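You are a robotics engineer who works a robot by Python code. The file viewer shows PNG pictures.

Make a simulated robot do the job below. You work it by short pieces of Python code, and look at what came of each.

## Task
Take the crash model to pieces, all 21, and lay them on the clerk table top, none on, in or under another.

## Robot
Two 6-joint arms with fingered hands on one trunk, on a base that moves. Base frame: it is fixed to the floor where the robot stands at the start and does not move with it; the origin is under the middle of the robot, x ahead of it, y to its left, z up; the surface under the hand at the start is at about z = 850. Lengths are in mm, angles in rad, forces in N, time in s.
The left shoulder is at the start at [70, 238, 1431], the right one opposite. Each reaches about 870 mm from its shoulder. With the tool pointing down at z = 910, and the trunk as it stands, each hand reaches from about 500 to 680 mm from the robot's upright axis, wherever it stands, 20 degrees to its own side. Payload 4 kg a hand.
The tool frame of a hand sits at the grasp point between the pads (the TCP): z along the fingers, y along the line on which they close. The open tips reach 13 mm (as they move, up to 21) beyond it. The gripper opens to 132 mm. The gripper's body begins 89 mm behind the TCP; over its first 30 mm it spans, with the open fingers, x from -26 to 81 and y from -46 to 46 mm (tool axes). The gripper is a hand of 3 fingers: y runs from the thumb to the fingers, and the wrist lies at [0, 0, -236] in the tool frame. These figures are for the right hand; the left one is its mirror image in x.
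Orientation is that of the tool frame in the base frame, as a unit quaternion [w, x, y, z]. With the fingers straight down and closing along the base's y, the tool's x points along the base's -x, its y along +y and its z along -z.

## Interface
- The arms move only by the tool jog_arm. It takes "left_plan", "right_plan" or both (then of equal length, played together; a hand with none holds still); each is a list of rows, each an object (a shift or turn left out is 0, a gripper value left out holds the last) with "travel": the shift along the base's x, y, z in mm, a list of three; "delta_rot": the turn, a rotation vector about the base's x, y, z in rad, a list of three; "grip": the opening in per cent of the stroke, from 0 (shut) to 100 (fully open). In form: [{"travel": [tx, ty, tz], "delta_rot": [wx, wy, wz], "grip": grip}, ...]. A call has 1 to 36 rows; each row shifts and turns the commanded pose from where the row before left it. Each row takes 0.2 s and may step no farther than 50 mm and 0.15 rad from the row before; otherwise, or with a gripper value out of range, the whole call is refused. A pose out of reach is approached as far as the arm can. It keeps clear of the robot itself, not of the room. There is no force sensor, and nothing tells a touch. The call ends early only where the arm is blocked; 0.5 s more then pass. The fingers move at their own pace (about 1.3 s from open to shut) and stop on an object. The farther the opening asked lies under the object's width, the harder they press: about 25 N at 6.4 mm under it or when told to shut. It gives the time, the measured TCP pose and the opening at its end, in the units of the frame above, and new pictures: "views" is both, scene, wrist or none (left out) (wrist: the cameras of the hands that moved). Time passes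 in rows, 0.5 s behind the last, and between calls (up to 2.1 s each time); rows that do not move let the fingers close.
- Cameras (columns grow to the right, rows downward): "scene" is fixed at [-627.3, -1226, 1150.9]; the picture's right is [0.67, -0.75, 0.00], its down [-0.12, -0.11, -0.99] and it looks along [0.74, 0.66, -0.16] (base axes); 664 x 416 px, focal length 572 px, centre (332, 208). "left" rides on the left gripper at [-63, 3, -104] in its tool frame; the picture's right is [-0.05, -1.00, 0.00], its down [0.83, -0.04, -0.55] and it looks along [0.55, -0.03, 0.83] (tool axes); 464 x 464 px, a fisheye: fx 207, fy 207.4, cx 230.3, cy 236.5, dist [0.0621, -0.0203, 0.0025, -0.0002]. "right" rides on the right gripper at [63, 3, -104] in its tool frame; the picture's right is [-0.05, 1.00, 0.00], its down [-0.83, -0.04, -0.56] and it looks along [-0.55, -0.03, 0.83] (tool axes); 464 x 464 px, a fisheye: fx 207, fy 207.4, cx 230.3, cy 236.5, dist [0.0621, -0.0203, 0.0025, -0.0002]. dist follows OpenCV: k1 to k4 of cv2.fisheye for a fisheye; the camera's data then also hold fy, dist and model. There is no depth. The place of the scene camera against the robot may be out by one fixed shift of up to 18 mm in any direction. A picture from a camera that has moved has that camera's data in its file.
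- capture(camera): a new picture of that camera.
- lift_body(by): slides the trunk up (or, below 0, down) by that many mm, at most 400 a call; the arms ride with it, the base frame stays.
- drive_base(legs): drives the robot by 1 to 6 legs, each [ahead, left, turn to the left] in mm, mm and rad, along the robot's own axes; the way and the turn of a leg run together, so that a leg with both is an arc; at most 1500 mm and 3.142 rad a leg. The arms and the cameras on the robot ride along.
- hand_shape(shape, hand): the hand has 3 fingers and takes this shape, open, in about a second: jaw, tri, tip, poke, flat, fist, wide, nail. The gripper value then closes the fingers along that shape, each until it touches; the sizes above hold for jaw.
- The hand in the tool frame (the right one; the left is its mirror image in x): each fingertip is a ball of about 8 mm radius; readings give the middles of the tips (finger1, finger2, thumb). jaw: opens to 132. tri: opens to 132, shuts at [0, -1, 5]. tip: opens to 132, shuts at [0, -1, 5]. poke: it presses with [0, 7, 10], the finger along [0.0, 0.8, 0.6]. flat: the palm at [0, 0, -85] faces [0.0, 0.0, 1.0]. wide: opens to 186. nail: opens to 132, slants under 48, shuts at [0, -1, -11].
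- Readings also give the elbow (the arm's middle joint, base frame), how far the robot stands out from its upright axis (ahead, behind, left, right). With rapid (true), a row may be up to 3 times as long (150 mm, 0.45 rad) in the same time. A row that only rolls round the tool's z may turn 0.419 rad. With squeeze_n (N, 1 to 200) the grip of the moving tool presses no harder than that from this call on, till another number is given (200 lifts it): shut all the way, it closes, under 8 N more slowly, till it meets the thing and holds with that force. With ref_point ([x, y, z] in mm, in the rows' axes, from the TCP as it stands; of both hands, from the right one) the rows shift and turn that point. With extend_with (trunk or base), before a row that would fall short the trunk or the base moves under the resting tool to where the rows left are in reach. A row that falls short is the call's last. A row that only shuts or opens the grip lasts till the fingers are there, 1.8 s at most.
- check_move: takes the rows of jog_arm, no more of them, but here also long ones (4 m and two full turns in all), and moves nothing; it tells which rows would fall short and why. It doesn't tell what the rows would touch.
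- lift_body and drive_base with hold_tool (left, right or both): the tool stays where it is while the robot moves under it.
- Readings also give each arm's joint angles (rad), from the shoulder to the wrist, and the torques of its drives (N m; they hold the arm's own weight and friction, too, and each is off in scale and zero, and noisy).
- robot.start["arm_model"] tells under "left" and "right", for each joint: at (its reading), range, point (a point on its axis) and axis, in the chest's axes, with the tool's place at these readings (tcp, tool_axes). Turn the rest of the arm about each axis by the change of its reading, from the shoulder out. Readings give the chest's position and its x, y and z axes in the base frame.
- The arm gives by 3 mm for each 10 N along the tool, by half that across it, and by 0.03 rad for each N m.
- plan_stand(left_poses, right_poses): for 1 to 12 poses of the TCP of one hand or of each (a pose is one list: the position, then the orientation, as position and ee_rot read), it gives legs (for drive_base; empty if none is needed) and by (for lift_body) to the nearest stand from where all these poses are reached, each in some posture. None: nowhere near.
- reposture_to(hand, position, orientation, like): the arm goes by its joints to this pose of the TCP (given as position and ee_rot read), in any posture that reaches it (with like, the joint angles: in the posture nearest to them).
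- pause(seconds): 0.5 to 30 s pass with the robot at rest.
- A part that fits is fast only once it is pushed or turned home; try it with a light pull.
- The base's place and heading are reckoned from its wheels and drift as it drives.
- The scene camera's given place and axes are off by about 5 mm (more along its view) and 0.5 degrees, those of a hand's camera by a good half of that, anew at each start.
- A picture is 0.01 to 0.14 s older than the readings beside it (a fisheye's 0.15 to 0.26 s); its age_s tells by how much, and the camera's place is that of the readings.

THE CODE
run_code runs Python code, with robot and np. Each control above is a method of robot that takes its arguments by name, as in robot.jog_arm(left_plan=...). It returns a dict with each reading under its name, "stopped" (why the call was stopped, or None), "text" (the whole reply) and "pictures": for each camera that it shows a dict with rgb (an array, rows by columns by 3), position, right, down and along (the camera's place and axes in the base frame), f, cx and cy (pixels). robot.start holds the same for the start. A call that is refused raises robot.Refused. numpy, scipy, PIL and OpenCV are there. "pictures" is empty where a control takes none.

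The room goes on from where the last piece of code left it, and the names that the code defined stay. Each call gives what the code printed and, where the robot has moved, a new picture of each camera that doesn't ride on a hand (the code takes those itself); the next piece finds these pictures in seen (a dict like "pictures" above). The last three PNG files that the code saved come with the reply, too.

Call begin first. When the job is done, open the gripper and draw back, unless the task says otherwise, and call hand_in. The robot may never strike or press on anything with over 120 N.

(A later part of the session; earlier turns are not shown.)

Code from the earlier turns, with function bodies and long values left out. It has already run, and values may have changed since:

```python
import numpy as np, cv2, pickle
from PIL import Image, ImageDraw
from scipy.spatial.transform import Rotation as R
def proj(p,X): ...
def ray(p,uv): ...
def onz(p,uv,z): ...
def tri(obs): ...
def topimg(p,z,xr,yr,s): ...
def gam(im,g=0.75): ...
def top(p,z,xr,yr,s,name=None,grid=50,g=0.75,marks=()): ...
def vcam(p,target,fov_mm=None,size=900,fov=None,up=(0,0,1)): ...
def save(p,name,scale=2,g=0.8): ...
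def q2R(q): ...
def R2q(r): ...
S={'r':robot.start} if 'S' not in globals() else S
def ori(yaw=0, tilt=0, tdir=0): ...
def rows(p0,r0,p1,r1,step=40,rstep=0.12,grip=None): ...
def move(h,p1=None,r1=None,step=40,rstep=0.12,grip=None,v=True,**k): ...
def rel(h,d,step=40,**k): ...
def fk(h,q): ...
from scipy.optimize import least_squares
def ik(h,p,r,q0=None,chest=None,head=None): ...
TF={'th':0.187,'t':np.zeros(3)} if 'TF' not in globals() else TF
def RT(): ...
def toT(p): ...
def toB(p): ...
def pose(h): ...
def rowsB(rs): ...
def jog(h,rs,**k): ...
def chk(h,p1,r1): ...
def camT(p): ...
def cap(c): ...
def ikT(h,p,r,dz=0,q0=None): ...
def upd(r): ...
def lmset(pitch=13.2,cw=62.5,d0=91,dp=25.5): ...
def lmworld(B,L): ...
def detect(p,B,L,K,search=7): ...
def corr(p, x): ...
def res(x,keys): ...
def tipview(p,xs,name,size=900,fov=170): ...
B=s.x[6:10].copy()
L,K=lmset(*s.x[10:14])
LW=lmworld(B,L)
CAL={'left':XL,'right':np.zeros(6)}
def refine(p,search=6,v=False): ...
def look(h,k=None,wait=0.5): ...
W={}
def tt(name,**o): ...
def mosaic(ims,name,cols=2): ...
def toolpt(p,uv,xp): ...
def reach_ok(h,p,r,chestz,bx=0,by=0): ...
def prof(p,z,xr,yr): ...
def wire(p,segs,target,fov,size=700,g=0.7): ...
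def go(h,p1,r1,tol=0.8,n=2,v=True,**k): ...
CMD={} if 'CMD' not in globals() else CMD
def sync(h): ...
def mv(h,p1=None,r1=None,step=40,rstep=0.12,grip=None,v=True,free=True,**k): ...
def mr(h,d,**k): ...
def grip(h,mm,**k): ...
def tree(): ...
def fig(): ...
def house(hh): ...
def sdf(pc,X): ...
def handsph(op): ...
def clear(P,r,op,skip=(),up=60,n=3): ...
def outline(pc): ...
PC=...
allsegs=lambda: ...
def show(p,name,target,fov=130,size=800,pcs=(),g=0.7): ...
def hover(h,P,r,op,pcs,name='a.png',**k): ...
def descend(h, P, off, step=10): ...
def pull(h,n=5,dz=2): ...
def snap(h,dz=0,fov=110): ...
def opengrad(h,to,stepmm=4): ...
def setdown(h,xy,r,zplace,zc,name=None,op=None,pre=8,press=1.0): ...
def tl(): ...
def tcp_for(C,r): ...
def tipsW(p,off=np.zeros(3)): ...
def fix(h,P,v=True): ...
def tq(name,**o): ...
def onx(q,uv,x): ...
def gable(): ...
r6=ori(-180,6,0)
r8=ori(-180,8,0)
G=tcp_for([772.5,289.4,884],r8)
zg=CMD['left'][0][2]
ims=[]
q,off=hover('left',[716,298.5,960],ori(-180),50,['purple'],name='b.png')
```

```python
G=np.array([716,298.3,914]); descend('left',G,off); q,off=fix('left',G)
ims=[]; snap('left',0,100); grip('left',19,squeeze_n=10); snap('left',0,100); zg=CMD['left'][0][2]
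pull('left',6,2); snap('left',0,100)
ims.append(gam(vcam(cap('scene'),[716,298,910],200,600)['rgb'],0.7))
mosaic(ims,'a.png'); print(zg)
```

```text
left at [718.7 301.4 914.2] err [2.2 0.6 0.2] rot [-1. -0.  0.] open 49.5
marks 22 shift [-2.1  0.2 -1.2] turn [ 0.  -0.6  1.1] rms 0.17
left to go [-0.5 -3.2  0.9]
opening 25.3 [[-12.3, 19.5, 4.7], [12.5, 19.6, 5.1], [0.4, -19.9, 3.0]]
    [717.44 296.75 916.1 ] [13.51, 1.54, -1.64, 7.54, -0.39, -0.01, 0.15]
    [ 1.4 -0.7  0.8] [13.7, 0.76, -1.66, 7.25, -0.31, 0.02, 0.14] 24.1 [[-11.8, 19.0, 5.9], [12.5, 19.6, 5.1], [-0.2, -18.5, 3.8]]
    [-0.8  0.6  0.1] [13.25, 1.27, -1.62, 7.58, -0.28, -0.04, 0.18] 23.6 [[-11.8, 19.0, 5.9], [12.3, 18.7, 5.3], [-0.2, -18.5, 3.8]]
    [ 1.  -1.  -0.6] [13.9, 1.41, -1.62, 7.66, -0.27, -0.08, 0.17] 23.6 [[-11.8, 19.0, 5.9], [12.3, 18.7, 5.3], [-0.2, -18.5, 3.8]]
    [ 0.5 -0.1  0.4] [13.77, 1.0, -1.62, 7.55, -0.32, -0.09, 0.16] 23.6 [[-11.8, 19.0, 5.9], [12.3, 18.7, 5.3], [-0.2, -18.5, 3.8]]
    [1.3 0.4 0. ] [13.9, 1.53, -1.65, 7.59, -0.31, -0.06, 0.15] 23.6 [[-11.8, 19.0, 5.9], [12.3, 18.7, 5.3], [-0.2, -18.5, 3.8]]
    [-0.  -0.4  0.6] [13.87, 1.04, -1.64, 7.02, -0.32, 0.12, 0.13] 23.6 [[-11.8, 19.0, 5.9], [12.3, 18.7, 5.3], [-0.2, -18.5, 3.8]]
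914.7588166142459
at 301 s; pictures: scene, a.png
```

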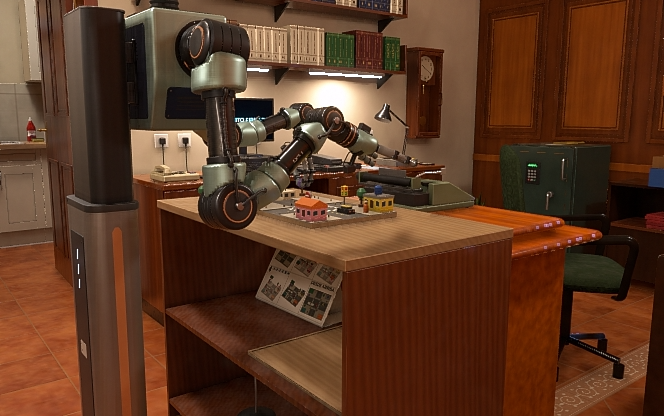

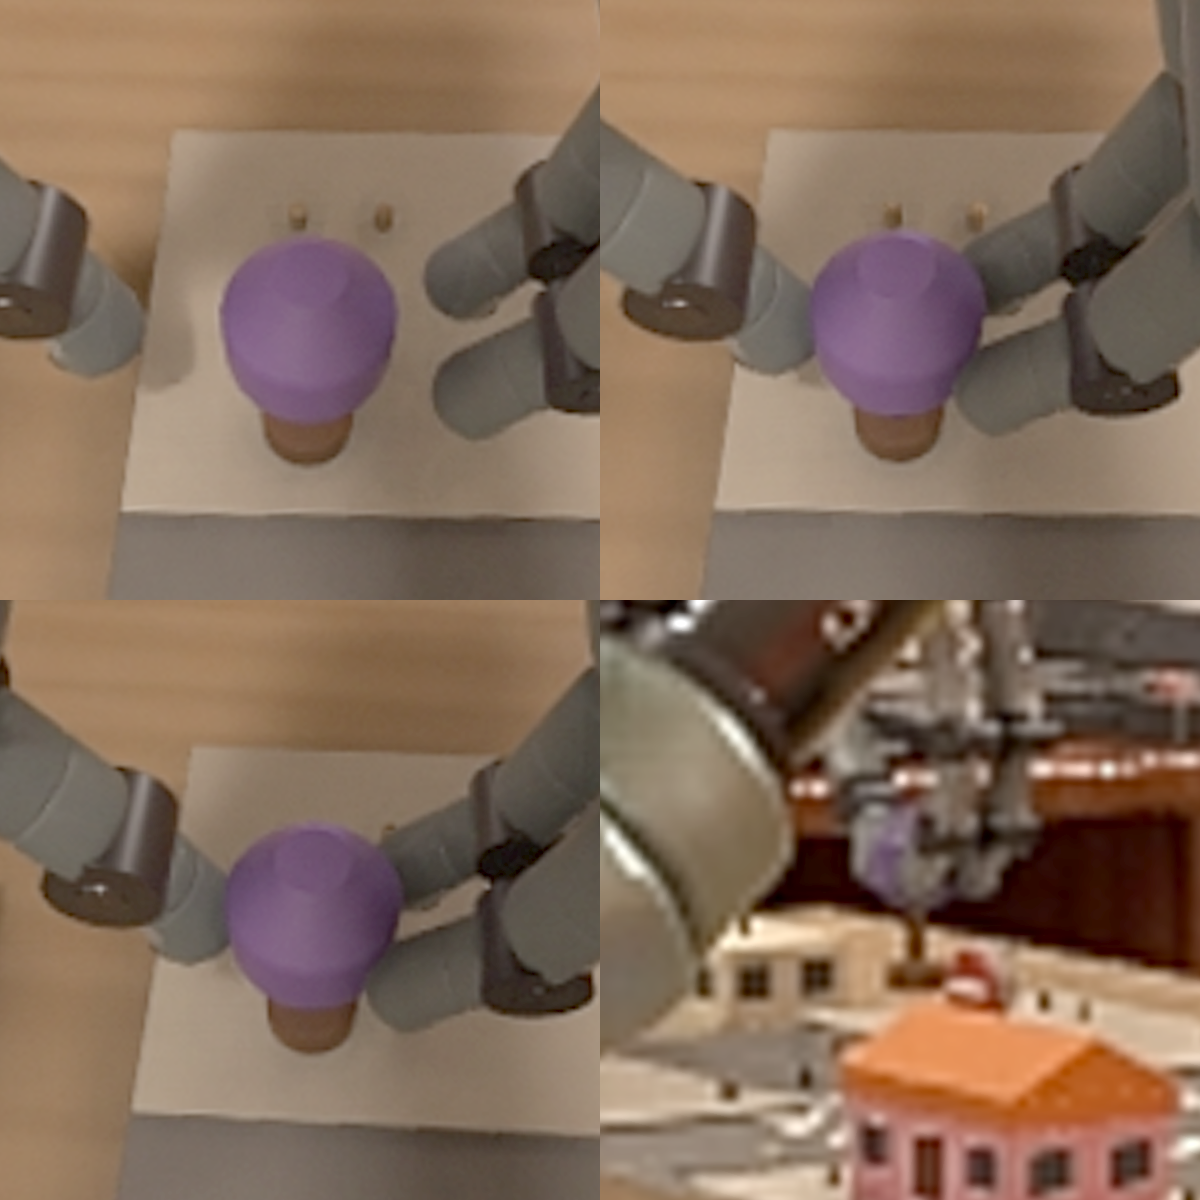

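```python
mr('left',[0,0,15],step=8)
upd(robot.lift_body(by=195)); sync('left'); sync('right'); print(pose('left')[0],S['r']['left_opening'],toT(S['r']['chest position']))
mv('left',[640,290,990],step=25)
print(chk('left',[430,235,960],ori(-180)),chk('left',[430,235,897],ori(-180)),clear([430,235,897],ori(-180),50,skip=['purple']))
ims=[]; snap('left',0,100); mosaic(ims,'a.png')
```

```text
left at [715.8 298.2 944.2] err [-0.9 -0.2  2.4] rot [-1. -0.  0.] open 23.6
[ 715.67  298.05 1135.6 ] 23.6 [  83.14    0.06 1483.7 ]
left at [640.8 290.7 991.5] err [0.8 0.7 1.5] rot [ 0. -2.  0.] open 23.6
every row is in reach every row is in reach [(26.7, 'blue'), (44.9, 'board'), (112.5, 'teal')]
at 307 s; pictures: scene, a.png
```

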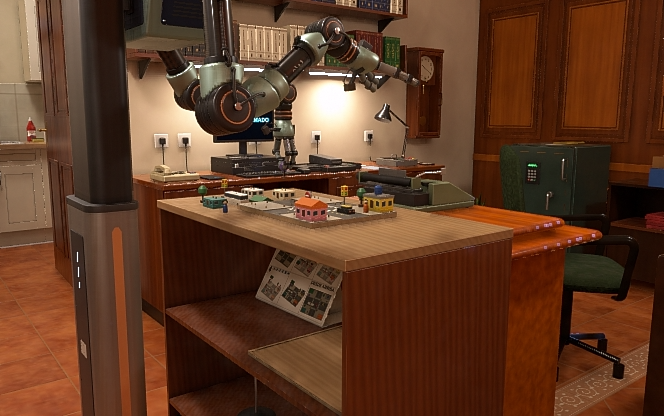

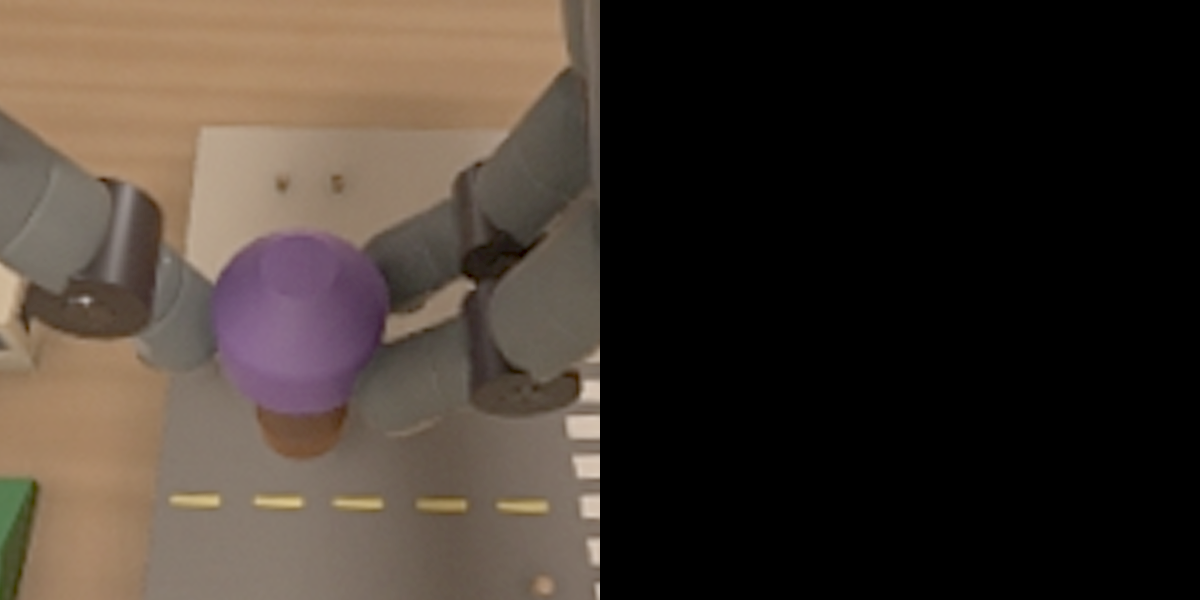

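```python
setdown('left',[435,238],ori(-180),zg-18,965,press=2)
ims=[]; snap('left',0,100); opengrad('left',52); snap('left',0,100)
mr('left',[0,0,70],step=15); PC['purple']['at']=[435,237,848,0]
mv('left',[560,300,1060],ori(-180)); p=look('left'); q,x=refine(p,v=True); save(p,'b.png')
mosaic(ims,'a.png')
```

```text
left at [434.3 237.5 905.7] err [-0.7 -0.5  0.9] rot [-1. -0.  1.] open 23.4
    [2.89, -0.17, -1.59, 7.82, -0.35, -0.02, 0.14] 23.4
left at [434.  238.1 895.4] err [-0.8  0.3  0.6] rot [-3. -2.  0.] open 23.7
    [3.19, 0.54, -1.67, 6.32, -0.34, 0.2, 0.2] 23.7
opened 51.9
left at [432. 238. 965.] err [-2.8  0.1  0.2] rot [-3. -2.  0.] open 51.8
left at [ 559.2  300.7 1062. ] err [-0.8  0.7  2. ] rot [ 6. -3.  1.] open 52.3
marks 26 shift [0.8 1.9 0. ] turn [1.  0.1 0.5] rms 0.15
at 318 s; pictures: scene, b.png, a.png
```

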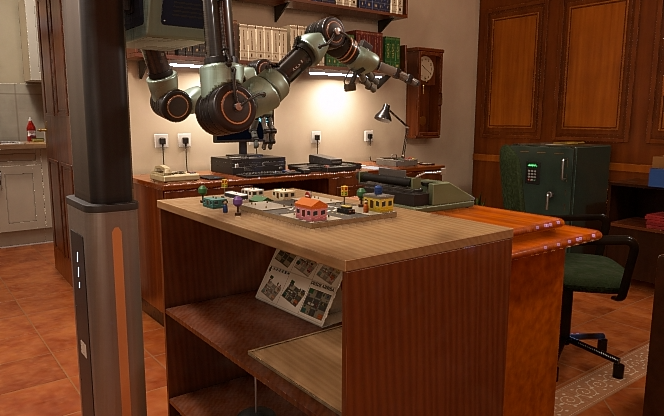

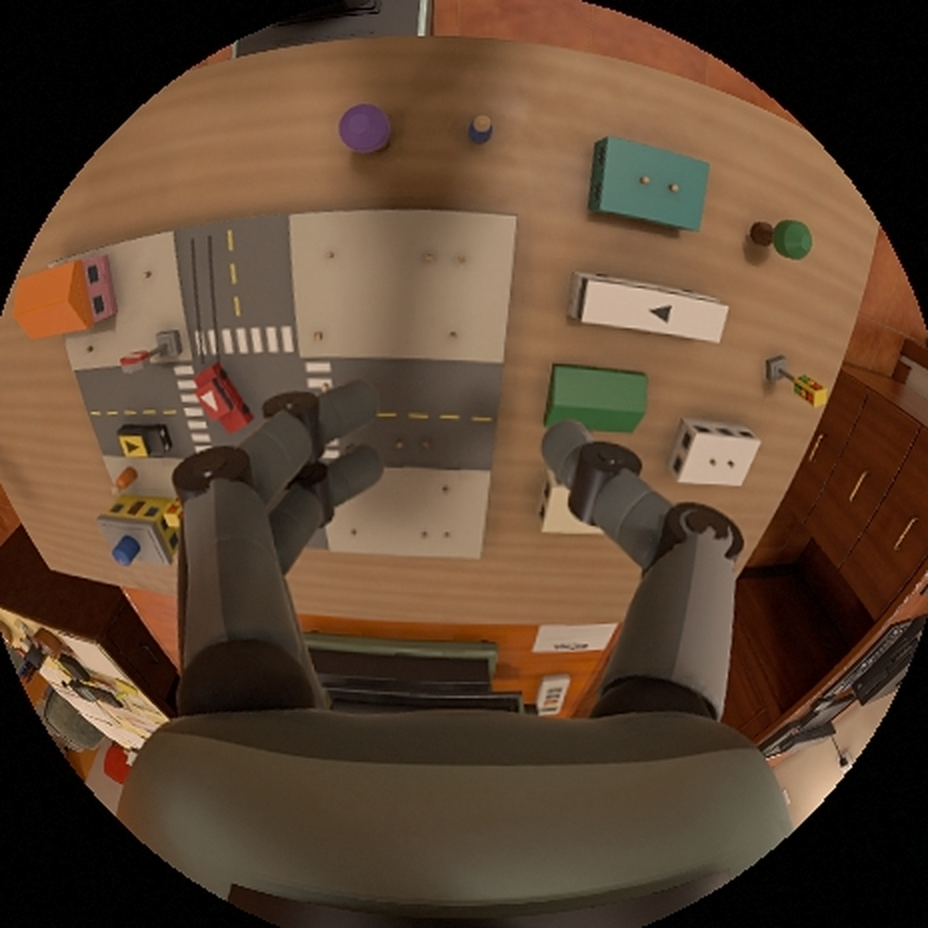

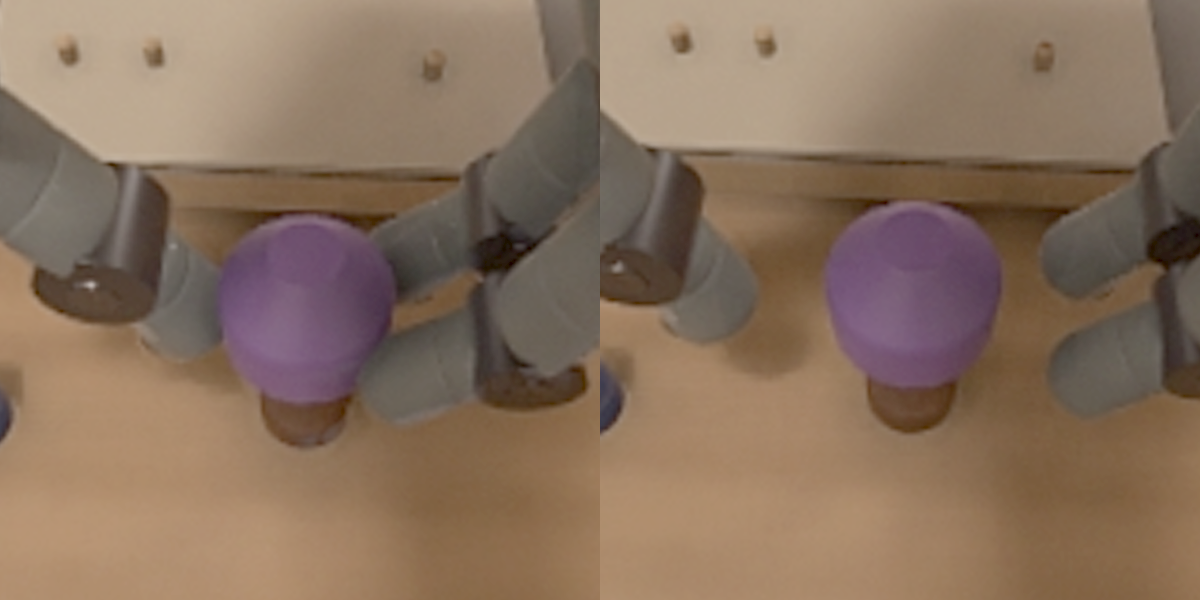

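```python
mv('left',[600,280,1120],ori(-90,0,0),rstep=0.14)
mv('left',[600,260,1150],ori(0,25,0),rstep=0.14)
mv('left',[620,250,1230],ori(0,65,0))
r=upd(robot.drive_base(legs=[[-30,0,0],[0,300,0]])); print(S['r']['robot x, y, heading'],toT(S['r']['chest position']))
upd(robot.pause(seconds=1)); sync('left'); sync('right'); print(pose('right')[0],pose('left')[0])
mv('right',[600,40,1080],ori(0,0,0))
VR={}
def lookraw(h): upd(robot.pause(seconds=0.5)); return cap(h)
VR['a']=lookraw('right'); save(VR['a'],'a.png')
top(VR['a'],864,(470,830),(-100,360),2.6,'b.png',grid=0,marks=LW)
```

```text
!! fell short or off; resynced
left at [ 565.4  297.2 1065.4] err [-34.6  17.2 -54.6] rot [    5.    -7. -1380.] open 52.3
Traceback (most recent call last):
  File "code56", line 2, in <module>
    mv('left',[600,280,1120],ori(-90,0,0),rstep=0.14)
    ~~^^^^^^^^^^^^^^^^^^^^^^^^^^^^^^^^^^^^^^^^^^^^^^^
RuntimeError: move fell short
at 319 s; pictures: scene
```

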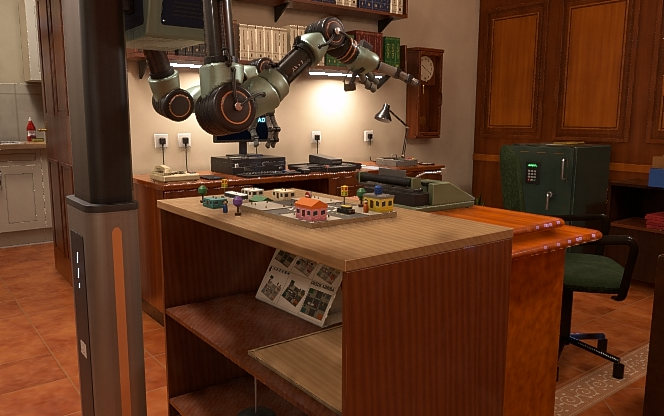

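```python
print(S['r']['left_joint angles'])
mv('left',[620,280,1090],ori(-180,25,0),rstep=0.14)
mv('left',[620,250,1230],ori(-180,65,0))
r=upd(robot.drive_base(legs=[[-30,0,0],[0,300,0]])); print(S['r']['robot x, y, heading'],toT(S['r']['chest position']))
upd(robot.pause(seconds=1)); sync('left'); sync('right'); print(pose('right')[0],pose('left')[0])
mv('right',[620,40,1130],ori(0,30,0))
mv('right',[600,40,1060],ori(0,0,0))
VR={}
def lookraw(h): upd(robot.pause(seconds=0.5)); return cap(h)
VR['a']=lookraw('right'); save(VR['a'],'a.png')
top(VR['a'],864,(470,830),(-100,360),2.6,'b.png',grid=0,marks=LW)
```

```text
[0.279, 0.208, 0.0, 1.749, 0.222, -2.014, -1.339]
left at [ 619.9  279.7 1091.7] err [-0.1 -0.3  1.7] rot [ 4. -1.  3.] open 52.3
left at [ 620.5  250.9 1230.6] err [0.5 0.9 0.6] rot [4. 1. 5.] open 52.3
[106.8, 288.7, -0.192] [  51.66  301.97 1483.6 ]
[ 591.1    50.57 1234.9 ] [ 591.06  552.11 1229.5 ]
right at [ 621.4   40.8 1131.2] err [1.4 0.8 1.2] rot [ 2. -0.  1.] open 132.1
right at [ 599.4   40.1 1061.1] err [-0.6  0.1  1.1] rot [-4. -0.  3.] open 132.1
at 330 s; pictures: scene, a.png, b.png
```

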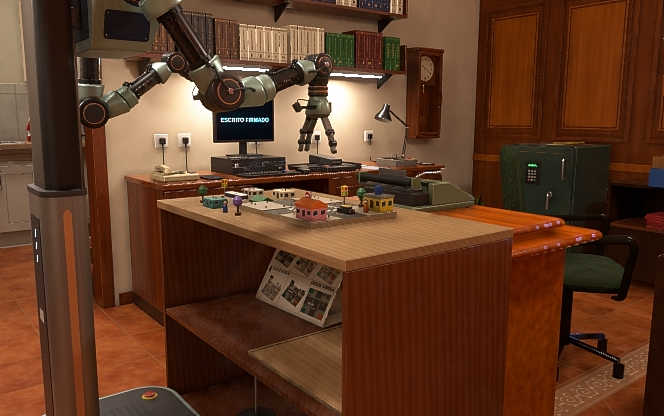

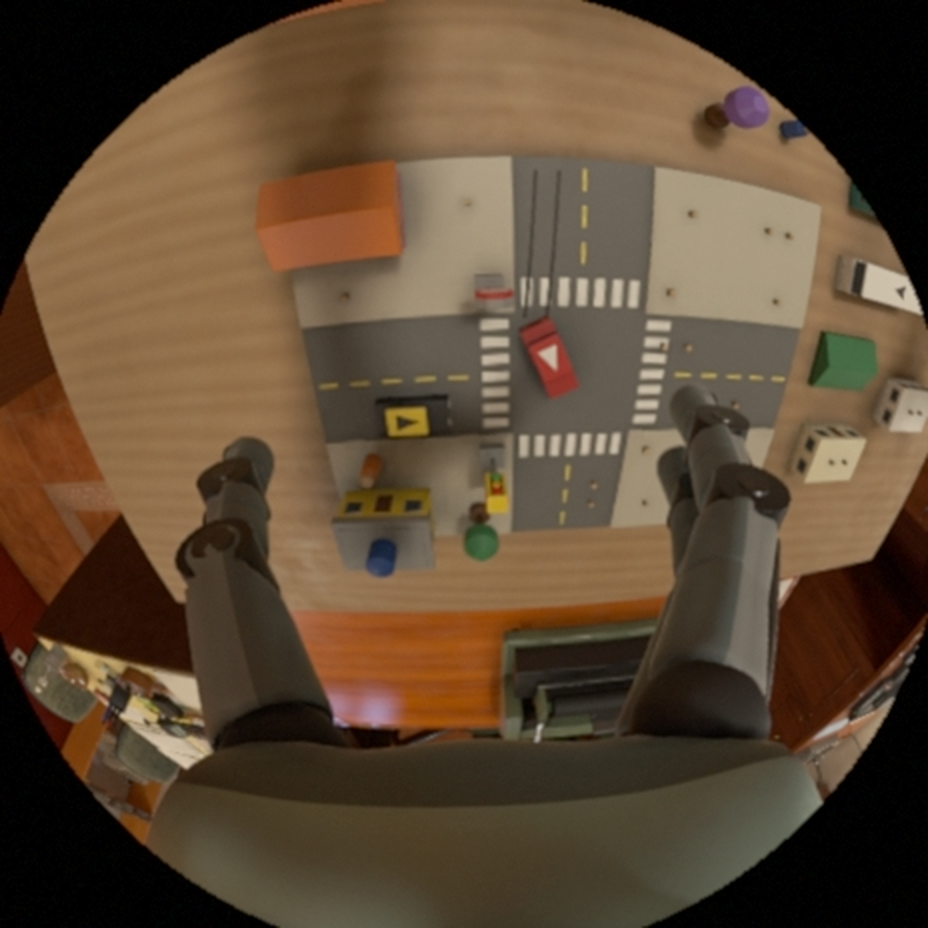

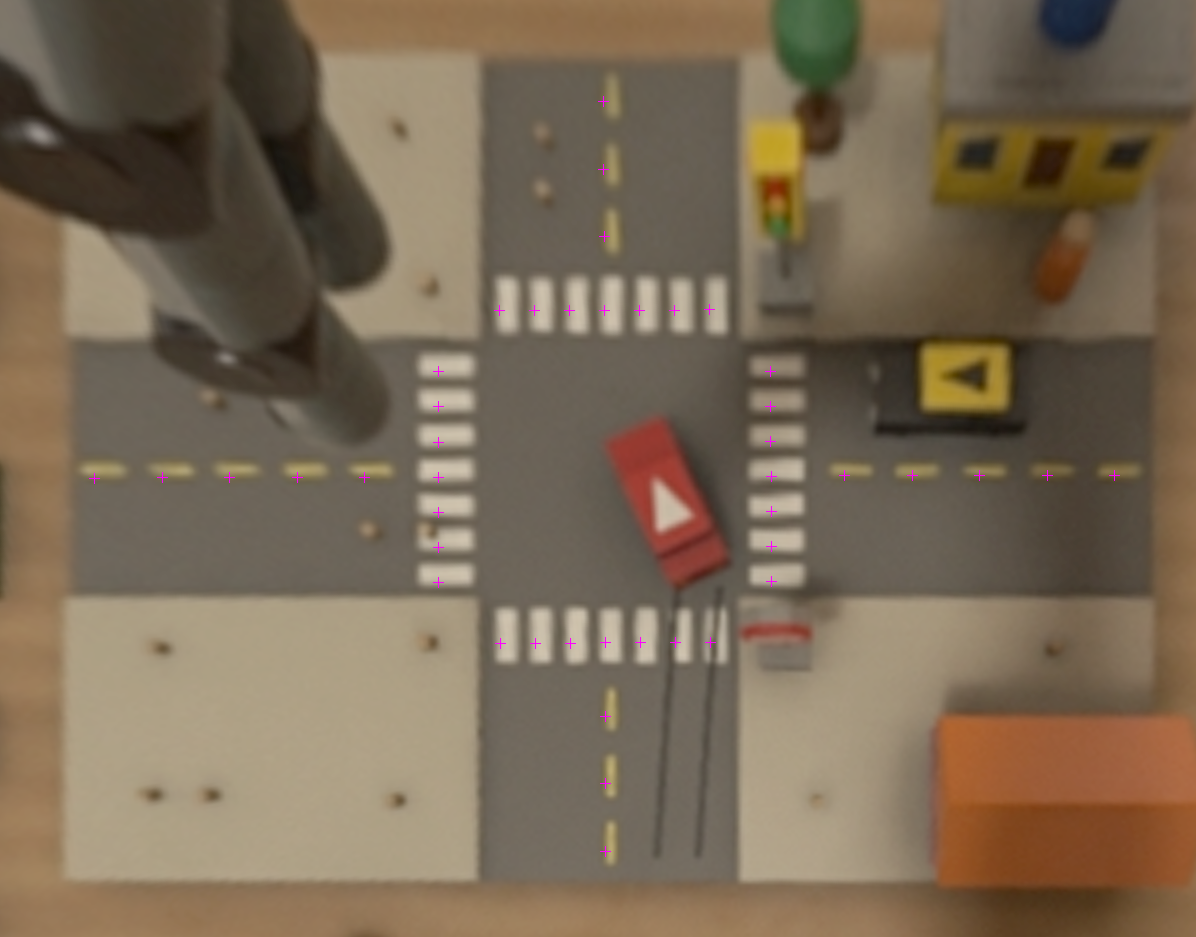

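```python
mv('right',[600,40,1000],ori(0),grip=40/1.32); VR['b']=lookraw('right')
mv('right',[660,-40,1020],ori(0)); VR['c']=lookraw('right')
mv('right',[620,0,1020],ori(-90),rstep=0.14); VR['d']=lookraw('right')
mv('right',[660,60,1020],ori(-180),rstep=0.14); VR['e']=lookraw('right')
mv('right',[660,40,1020],ori(-180,35,0)); VR['f']=lookraw('right')
mv('right',[760,20,1030],ori(-180,35,0)); VR['g']=lookraw('right')
mv('right',[640,20,1010],ori(-180,60,0)); VR['h']=lookraw('right')
DR={k:detect(VR[k],B,L,K,search=6.3) for k in VR}
def resR(x):
    Bx=B+np.r_[x[6:8],0,x[8]]; Wd=lmworld(Bx,L); out=[]
    for k in VR:
        q=corr(VR[k],x[:6]); idx=[c[0] for c in DR[k]]
        out.append((proj(q,Wd[idx])-np.array([c[1] for c in DR[k]])).ravel())
    return out
print({k:len(d) for k,d in DR.items()})
sR=least_squares(lambda x:np.r_[np.concatenate(resR(x)),x[:3]/3,x[3:6]/0.005],np.zeros(9),loss='soft_l1',f_scale=0.7,x_scale=np.r_[1,1,1,.005,.005,.005,1,1,.005])
print(np.round(sR.x[:3],2),np.round(sR.x[3:6]*1000,1),sR.x[6:8],sR.x[8]*1000)
for k,r_ in zip(VR,resR(sR.x)): r_=r_.reshape(-1,2); print(k,np.median(r_,0),r_.std(0))
tipview(VR['a'],[np.zeros(6),sR.x[:6]],'a.png',1000,210); tipview(VR['c'],[np.zeros(6),sR.x[:6]],'b.png',800,110)
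save(VR['h'],'c.png')
```

```text
right at [599.3  40.  998.5] err [-0.7  0.  -1.5] rot [-4. -0.  3.] open 99.9
right at [ 660.1  -38.9 1019.7] err [ 0.1  1.1 -0.3] rot [ 4. -2.  1.] open 40.8
right at [ 617.1    0.7 1021.4] err [-2.9  0.7  1.4] rot [-3. -0. -4.] open 40.8
right at [ 660.6   59.6 1020.5] err [ 0.6 -0.4  0.5] rot [4. 0. 5.] open 40.8
right at [ 661.6   39.9 1019.7] err [ 1.6 -0.1 -0.3] rot [-2.  5.  4.] open 40.8
right at [ 759.6   19.7 1030.3] err [-0.4 -0.3  0.3] rot [-7.  4. -6.] open 40.8
right at [ 640.5   21.3 1008. ] err [ 0.5  1.3 -2. ] rot [1. 2. 0.] open 40.8
{'a': 43, 'b': 33, 'c': 37, 'd': 29, 'e': 9, 'f': 22, 'g': 4, 'h': 11}
[ 0.99 -1.38 -2.3 ] [-1.7  5.   1.4] [ 0.2  -3.26] -6.157222026842872
a [-0.13 -0.36] [0.2  0.13]
b [0.2  0.79] [0.33 0.16]
c [ 0.12 -0.54] [0.15 0.19]
d [0.23 0.47] [0.36 0.24]
e [-1.03 -0.23] [0.32 0.09]
f [-0.14 -0.17] [0.12 0.15]
g [-0.87 -0.02] [3.3  0.07]
h [-0.25  0.45] [0.27 0.07]
at 347 s; pictures: scene, a.png, b.png, c.png
```

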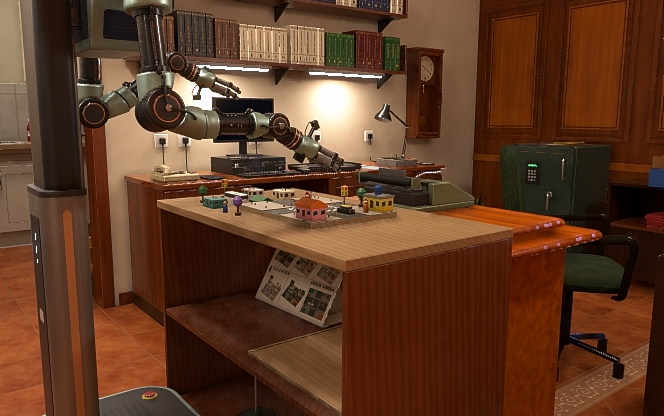

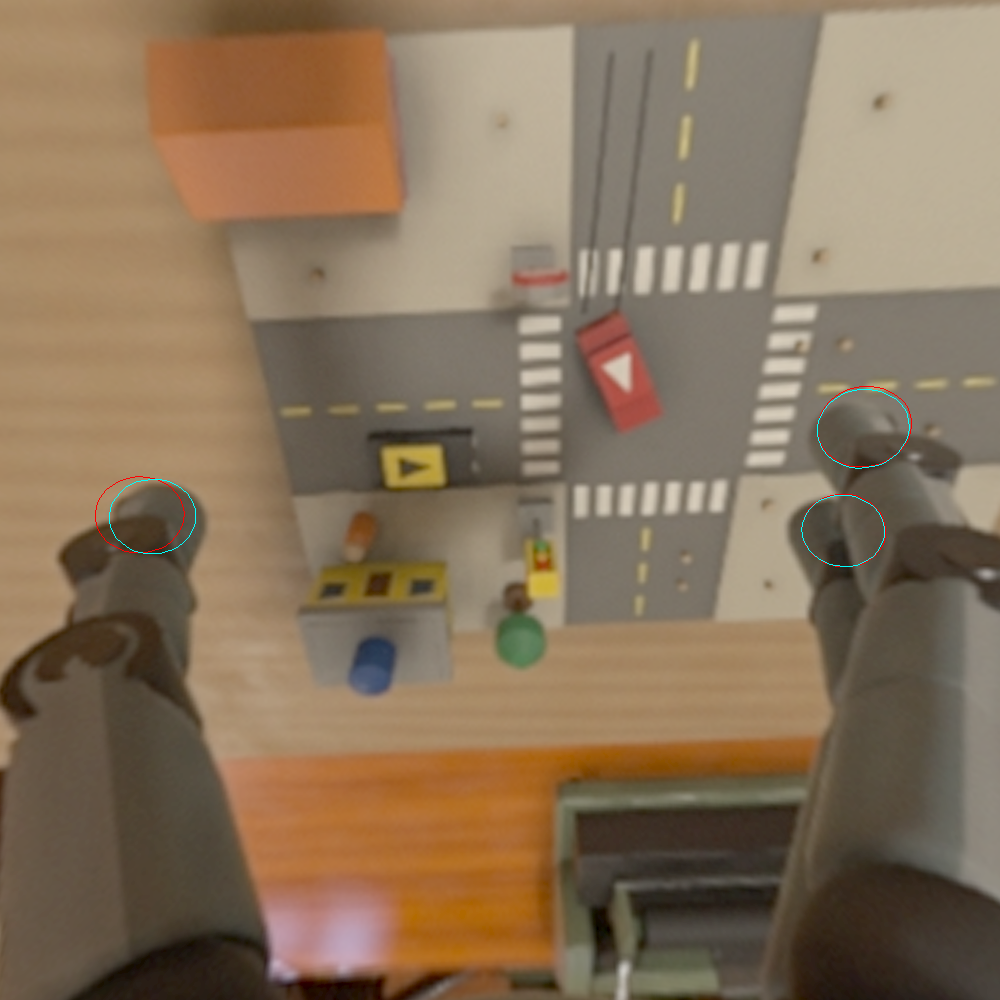

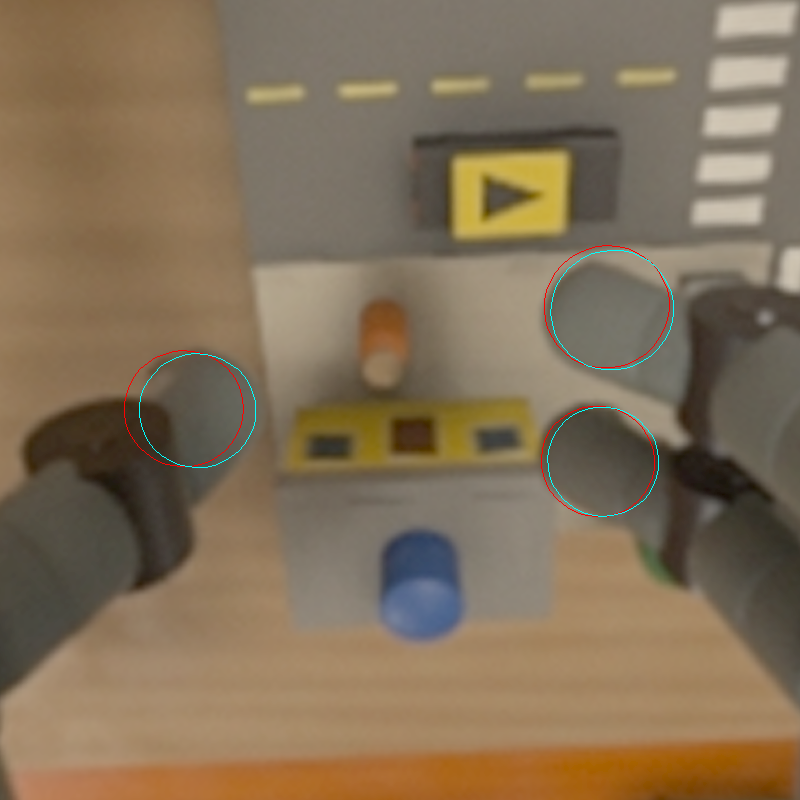

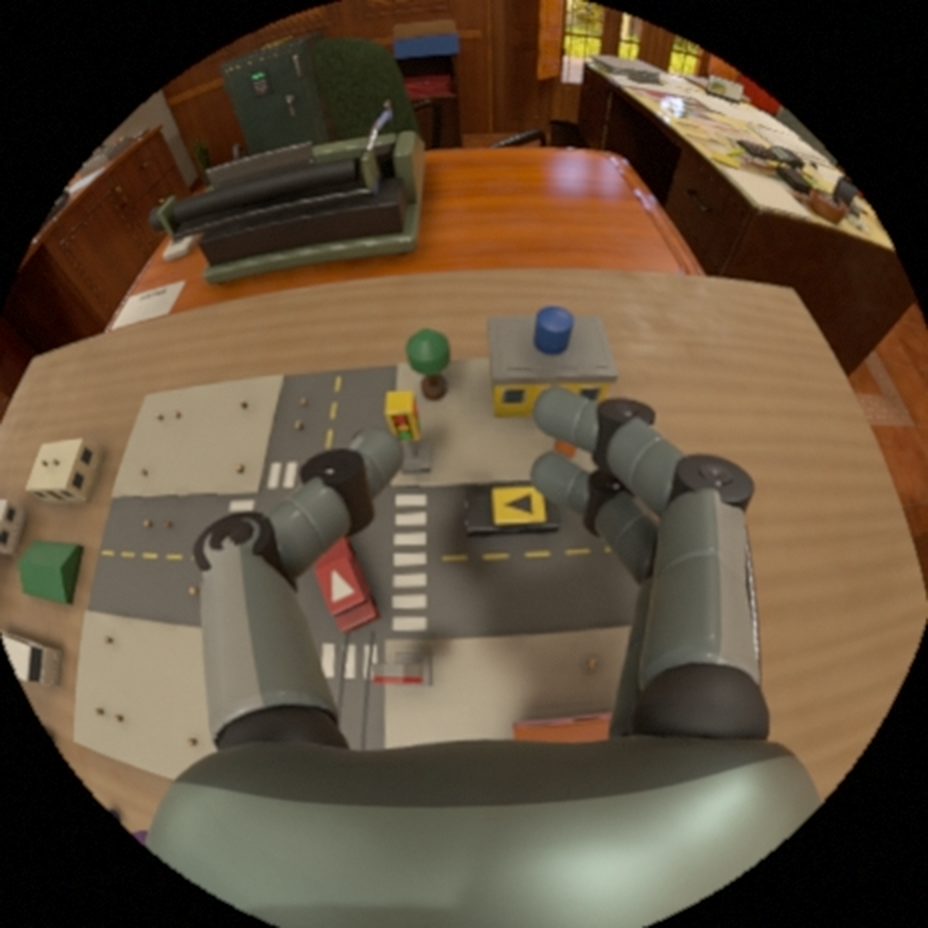

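```python
Bx=B+np.r_[sR.x[6:8],0,sR.x[8]]
DR={k:detect(corr(VR[k],sR.x[:6]),Bx,L,K,search=4) for k in VR}; print({k:len(d) for k,d in DR.items()})
sR=least_squares(lambda x:np.r_[np.concatenate(resR(x)),x[:3]/3,x[3:6]/0.005],sR.x,loss='soft_l1',f_scale=0.7,x_scale=np.r_[1,1,1,.005,.005,.005,1,1,.005])
print(np.round(sR.x[:3],2),np.round(sR.x[3:6]*1000,1),sR.x[6:8],sR.x[8]*1000)
for k,r_ in zip(VR,resR(sR.x)): r_=r_.reshape(-1,2); print(k,np.median(r_,0),r_.std(0))
CAL['right']=sR.x[:6].copy()
def absorb(d,dth):
    # the board is seen at B+d, turned dth: re-lay the table frame so that it is at B again
    Rz=R.from_euler('z',-dth); c=np.r_[B[:2],0]; f=lambda X:Rz.apply(np.array(X)-c-np.r_[d,0])+c
    TF['t']=f(TF['t']); TF['th']-=dth
    for h in CMD: CMD[h]=(f(CMD[h][0]),Rz*CMD[h][1])
    def g(p):
        q=dict(p); q['position']=f(p['position']); q['tcp']=(f(p['tcp'][0]),Rz*p['tcp'][1])
        for k in ('right','down','along'): q[k]=Rz.apply(p[k])
        return q
    return g
g=absorb(sR.x[6:8],sR.x[8])
WR={}
for k in VR: print(k,end=' '); WR[k],_=refine(g(corr(VR[k],CAL['right'])),search=4,v=True)
print(TF)
Q={'1':vcam(W['a'],[521,-34,895],140,600),'2':vcam(W['i'],[521,-34,895],140,600),'3':vcam(WR['a'],[521,-34,895],140,600),'4':vcam(W['f'],[521,-34,895],140,600)}
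mosaic([gam(Q[k]['rgb'],0.7) for k in '1234'],'a.png')
Q.update({'5':vcam(W['e'],[773,-34,905],140,600),'6':vcam(W['c'],[773,-34,905],140,600),'7':vcam(WR['c'],[773,-34,905],140,600),'8':vcam(WR['g'],[773,-34,905],140,600)})
mosaic([gam(Q[k]['rgb'],0.7) for k in '5678'],'b.png')
mosaic([wire(p,outline(PC['sign']),[578.5,59.6,898],100,600) for p in (W['a'],W['f'],W['h'],W['d'],WR['c'],WR['e'])],'c.png',3)
```

```text
{'a': 43, 'b': 34, 'c': 38, 'd': 38, 'e': 36, 'f': 37, 'g': 22, 'h': 22}
[ 1.41 -1.34 -2.47] [-0.4  3.8  1.2] [-0.09 -3.51] -5.241427565735184
a [-0.08 -0.53] [0.2  0.12]
b [0.2  0.65] [0.33 0.14]
c [ 0.17 -0.65] [0.16 0.17]
d [0.32 0.82] [0.35 0.3 ]
e [-0.83 -0.09] [0.28 0.25]
f [ 0.26 -0.1 ] [0.21 0.27]
g [-0.64 -0.07] [0.28 0.16]
h [0.09 0.43] [0.3  0.16]
a marks 43 shift [-1.2 -0.1 -0.6] turn [-0.4 -1.5  0.5] rms 0.15
b marks 34 shift [ 0.1 -0.6  0.6] turn [ 1.9 -2.1  0.7] rms 0.23
c marks 38 shift [-1.6 -0.1 -0.2] turn [ 0.6 -2.7  0.2] rms 0.11
d marks 38 shift [ 0.6 -0.6 -1.2] turn [-0.7  0.5 -0.7] rms 0.19
e marks 36 shift [0.8 1.  0.9] turn [-0.6  1.2 -0.3] rms 0.2
f marks 37 shift [ 0.3 -0.2 -0.5] turn [-0.1  0.6 -0.2] rms 0.23
g marks 22 shift [-0.   0.8 -0.8] turn [ 0.7  0.4 -0.9] rms 0.18
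h marks 22 shift [-0.2 -0.2  0. ] turn [ 0.3  1.9 -1.1] rms 0.22
{'th': np.float64(0.19224142756573517), 't': array([0.75, 0.12, 0.  ])}
at 347 s; pictures: a.png, b.png, c.png
```

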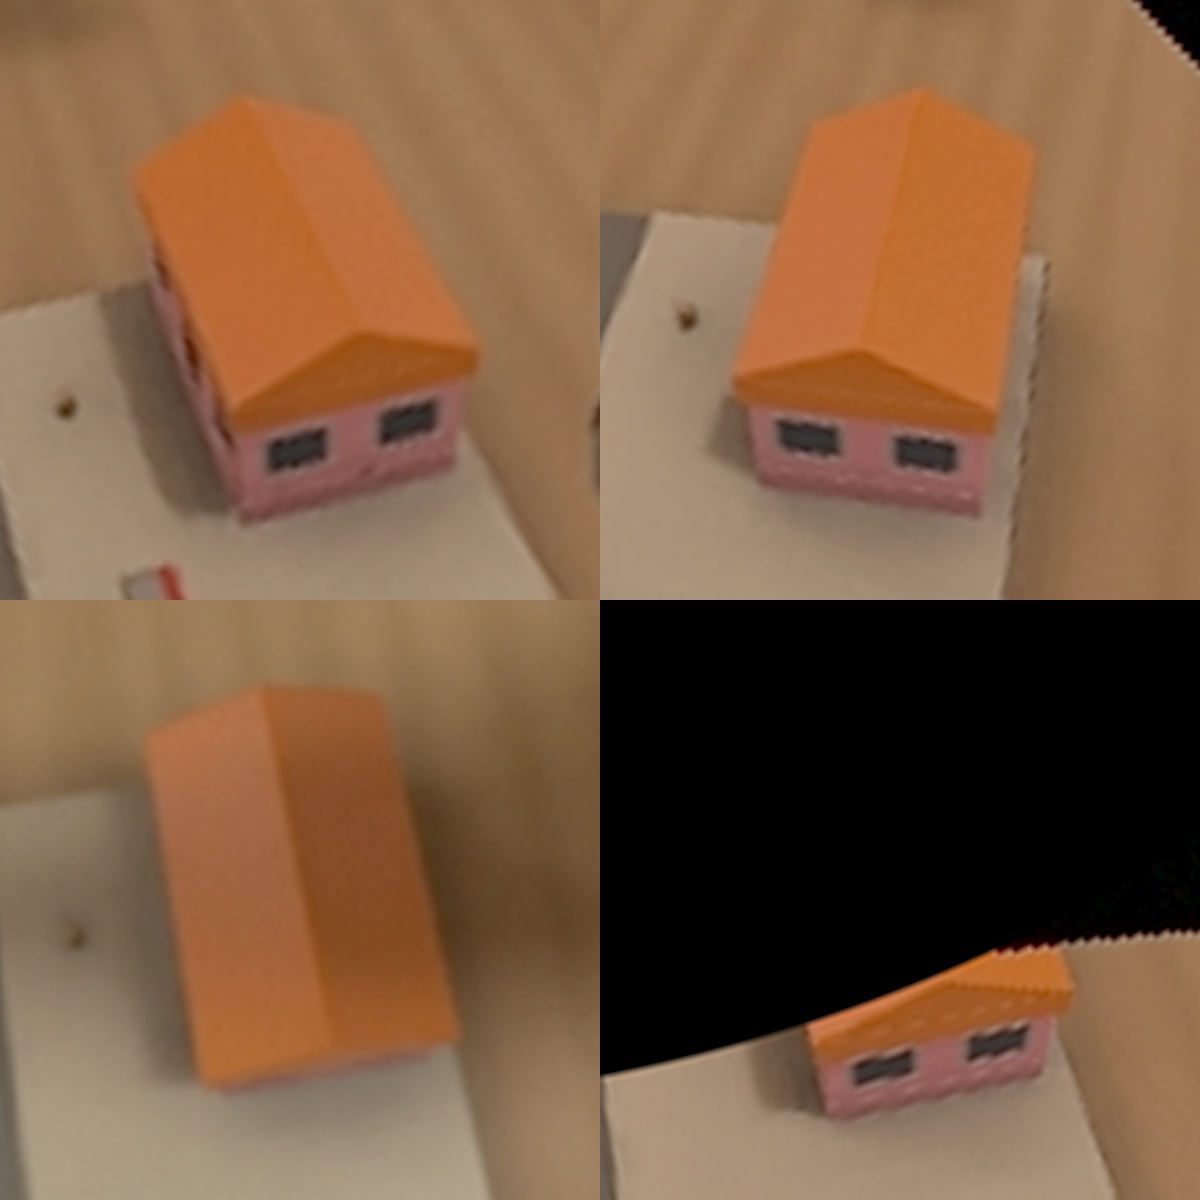

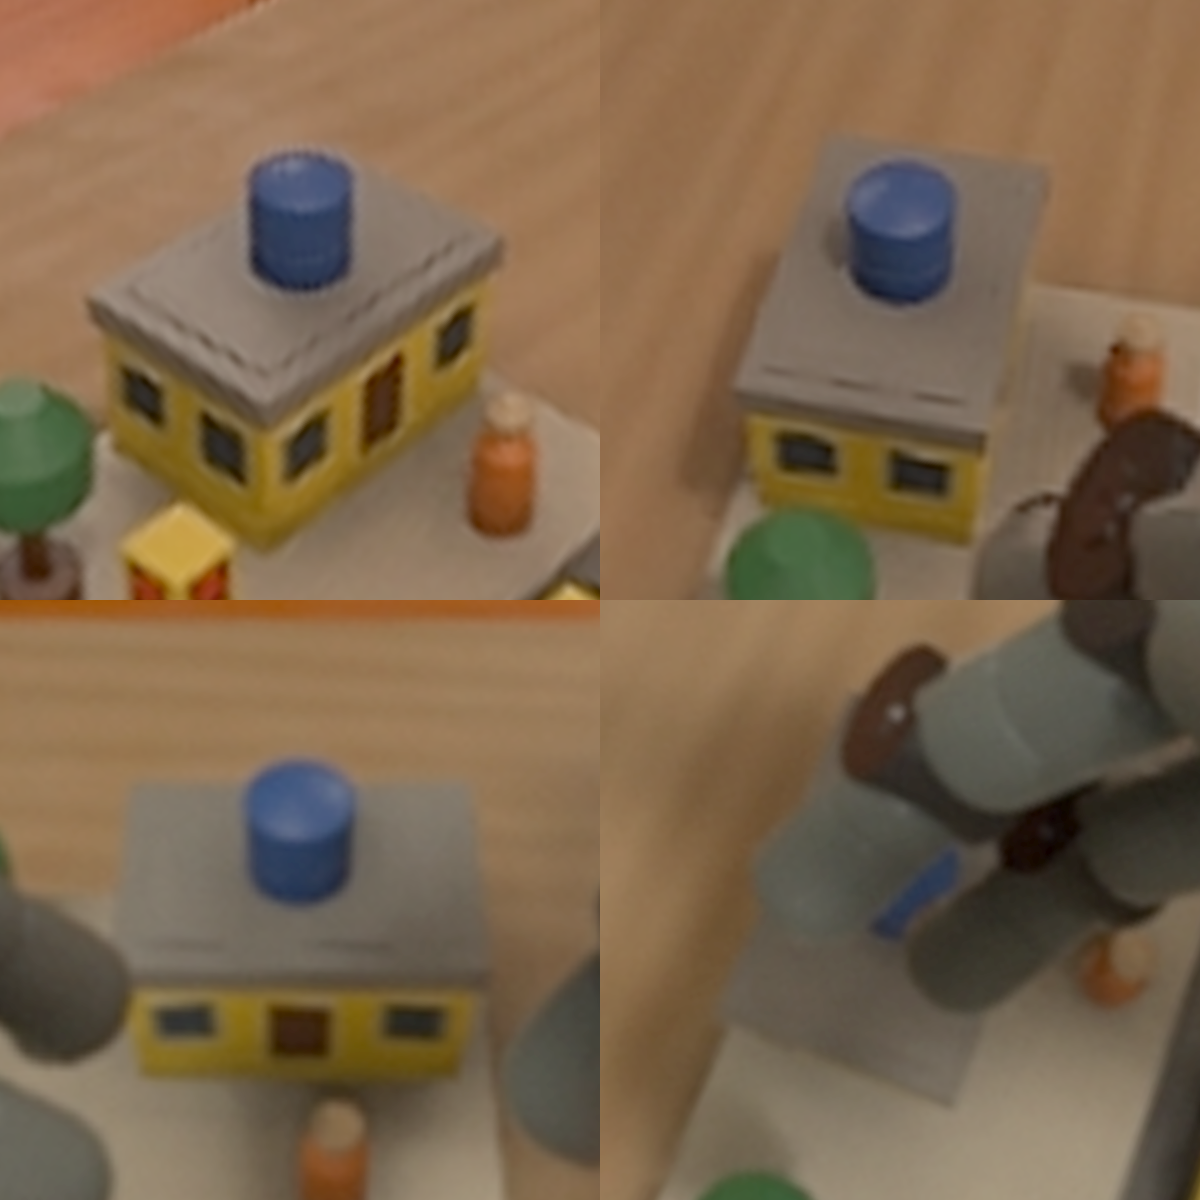

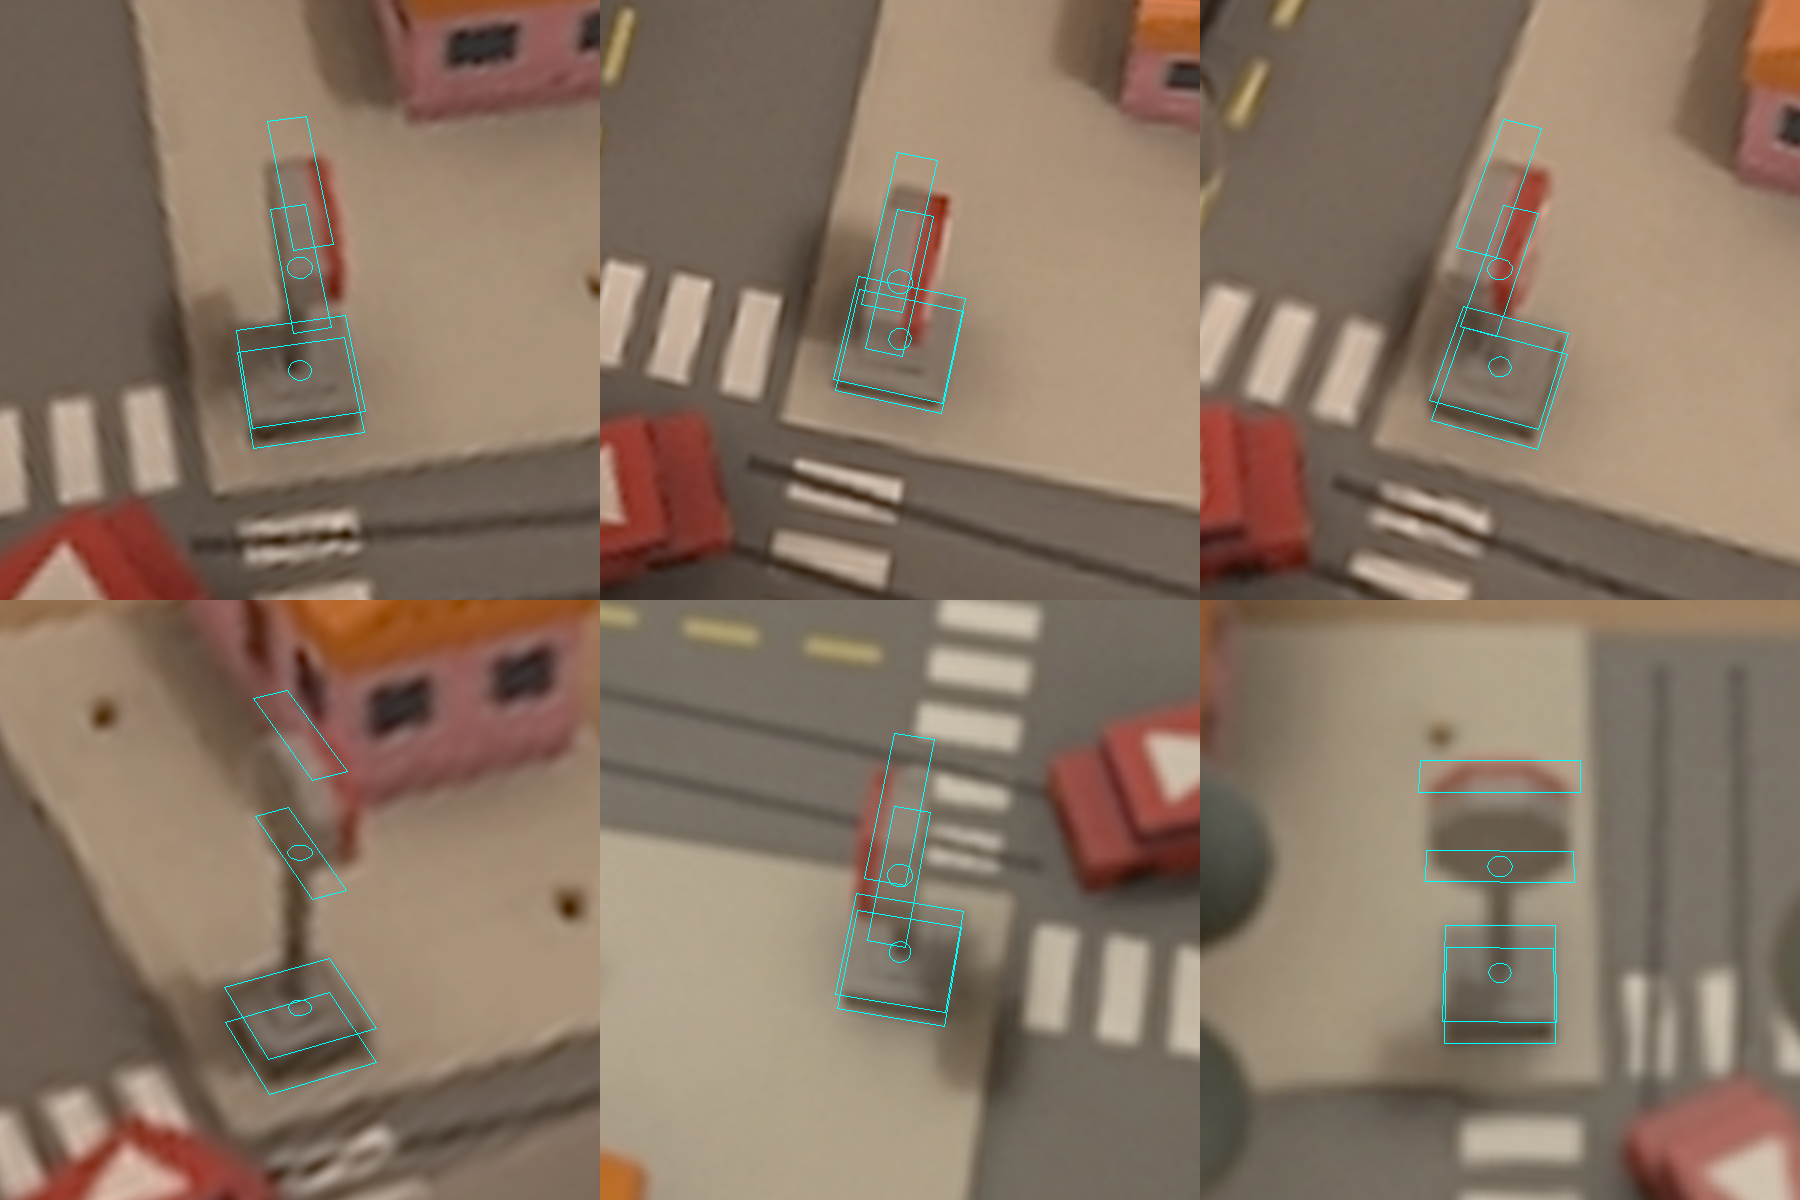

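```python
def tq(name,*o):
    X,e=tri([(Q[k],(u%600,v%600)) for k,u,v in o]); print(name,np.round(X,1),np.abs(e).max()); return X
tq('ridge +y',('1',362,332),('2',860,349),('3',330,1035),('4',945,982))
tq('ridge -y',('1',246,95),('2',923,88),('3',263,686))
tq('eave far+y',('1',230,410),('2',735,377),('3',200,1075),('4',808,1025))
tq('eave near+y',('1',478,351),('2',998,411),('3',460,1033),('4',1074,991))
tq('eave far-y',('1',137,172),('2',812,128),('3',147,738))
tq('eave near-y',('1',350,122),('2',1036,148),('3',383,696))
tq('roofbottom near+y',('1',474,371),('2',996,430),('4',1070,1010))
tq('wall foot',('1',243,521),('2',758,483),('4',828,1117)); tq('wall foot',('1',455,467),('2',981,515),('4',1045,1076))
tq('slab near+y top',('5',265,413),('6',988,432),('7',110,973),('8',953,1104))
tq('slab far+y top',('5',88,298),('6',735,388),('7',133,786),('8',722,1008))
tq('slab near-y top',('5',503,240),('6',1048,172),('7',491,973))
tq('slab far-y top',('6',826,138),('7',470,787))
tq('slab near+y bottom',('5',266,428),('6',986,449))
tq('yellow foot',('5',266,549),('6',971,542),('7',141,1077))
tq('tank top',('5',301,181),('6',902,197),('7',300,797))
Q['9']=vcam(WR['h'],[773,-34,905],140,900); Image.fromarray(gam(Q['9']['rgb'],0.7)).save('a.png')
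ps=cap('scene'); Image.fromarray(gam(vcam(ps,[740,0,900],260,900)['rgb'],0.7)).save('b.png')
```

```text
ridge +y [521.5   4.1 921.4] 6.1
ridge -y [521.7 -73.8 926.2] 2.3
eave far+y [549.4   3.5 907.9] 11.7
eave near+y [493.6   5.7 908.6] 3.7
eave far-y [549.3 -73.9 909.8] 1.9
eave near-y [494.3 -74.2 910.9] 1.2
roofbottom near+y [494.3   7.  903.6] 3.7
wall foot [547.5   4.6 869.7] 1.5
wall foot [496.    5.6 870. ] 2.1
slab near+y top [745.2   6.2 913.9] 3.0
slab far+y top [800.3   6.  914.2] 4.9
slab near-y top [745.7 -74.7 914.1] 1.3
slab far-y top [801.3 -74.8 913.7] 1.0
slab near+y bottom [745.1   6.3 909.1] 0.1
yellow foot [747.2   4.4 868.9] 2.4
tank top [772.7 -33.9 939.3] 2.0
at 347 s; pictures: a.png, b.png
```

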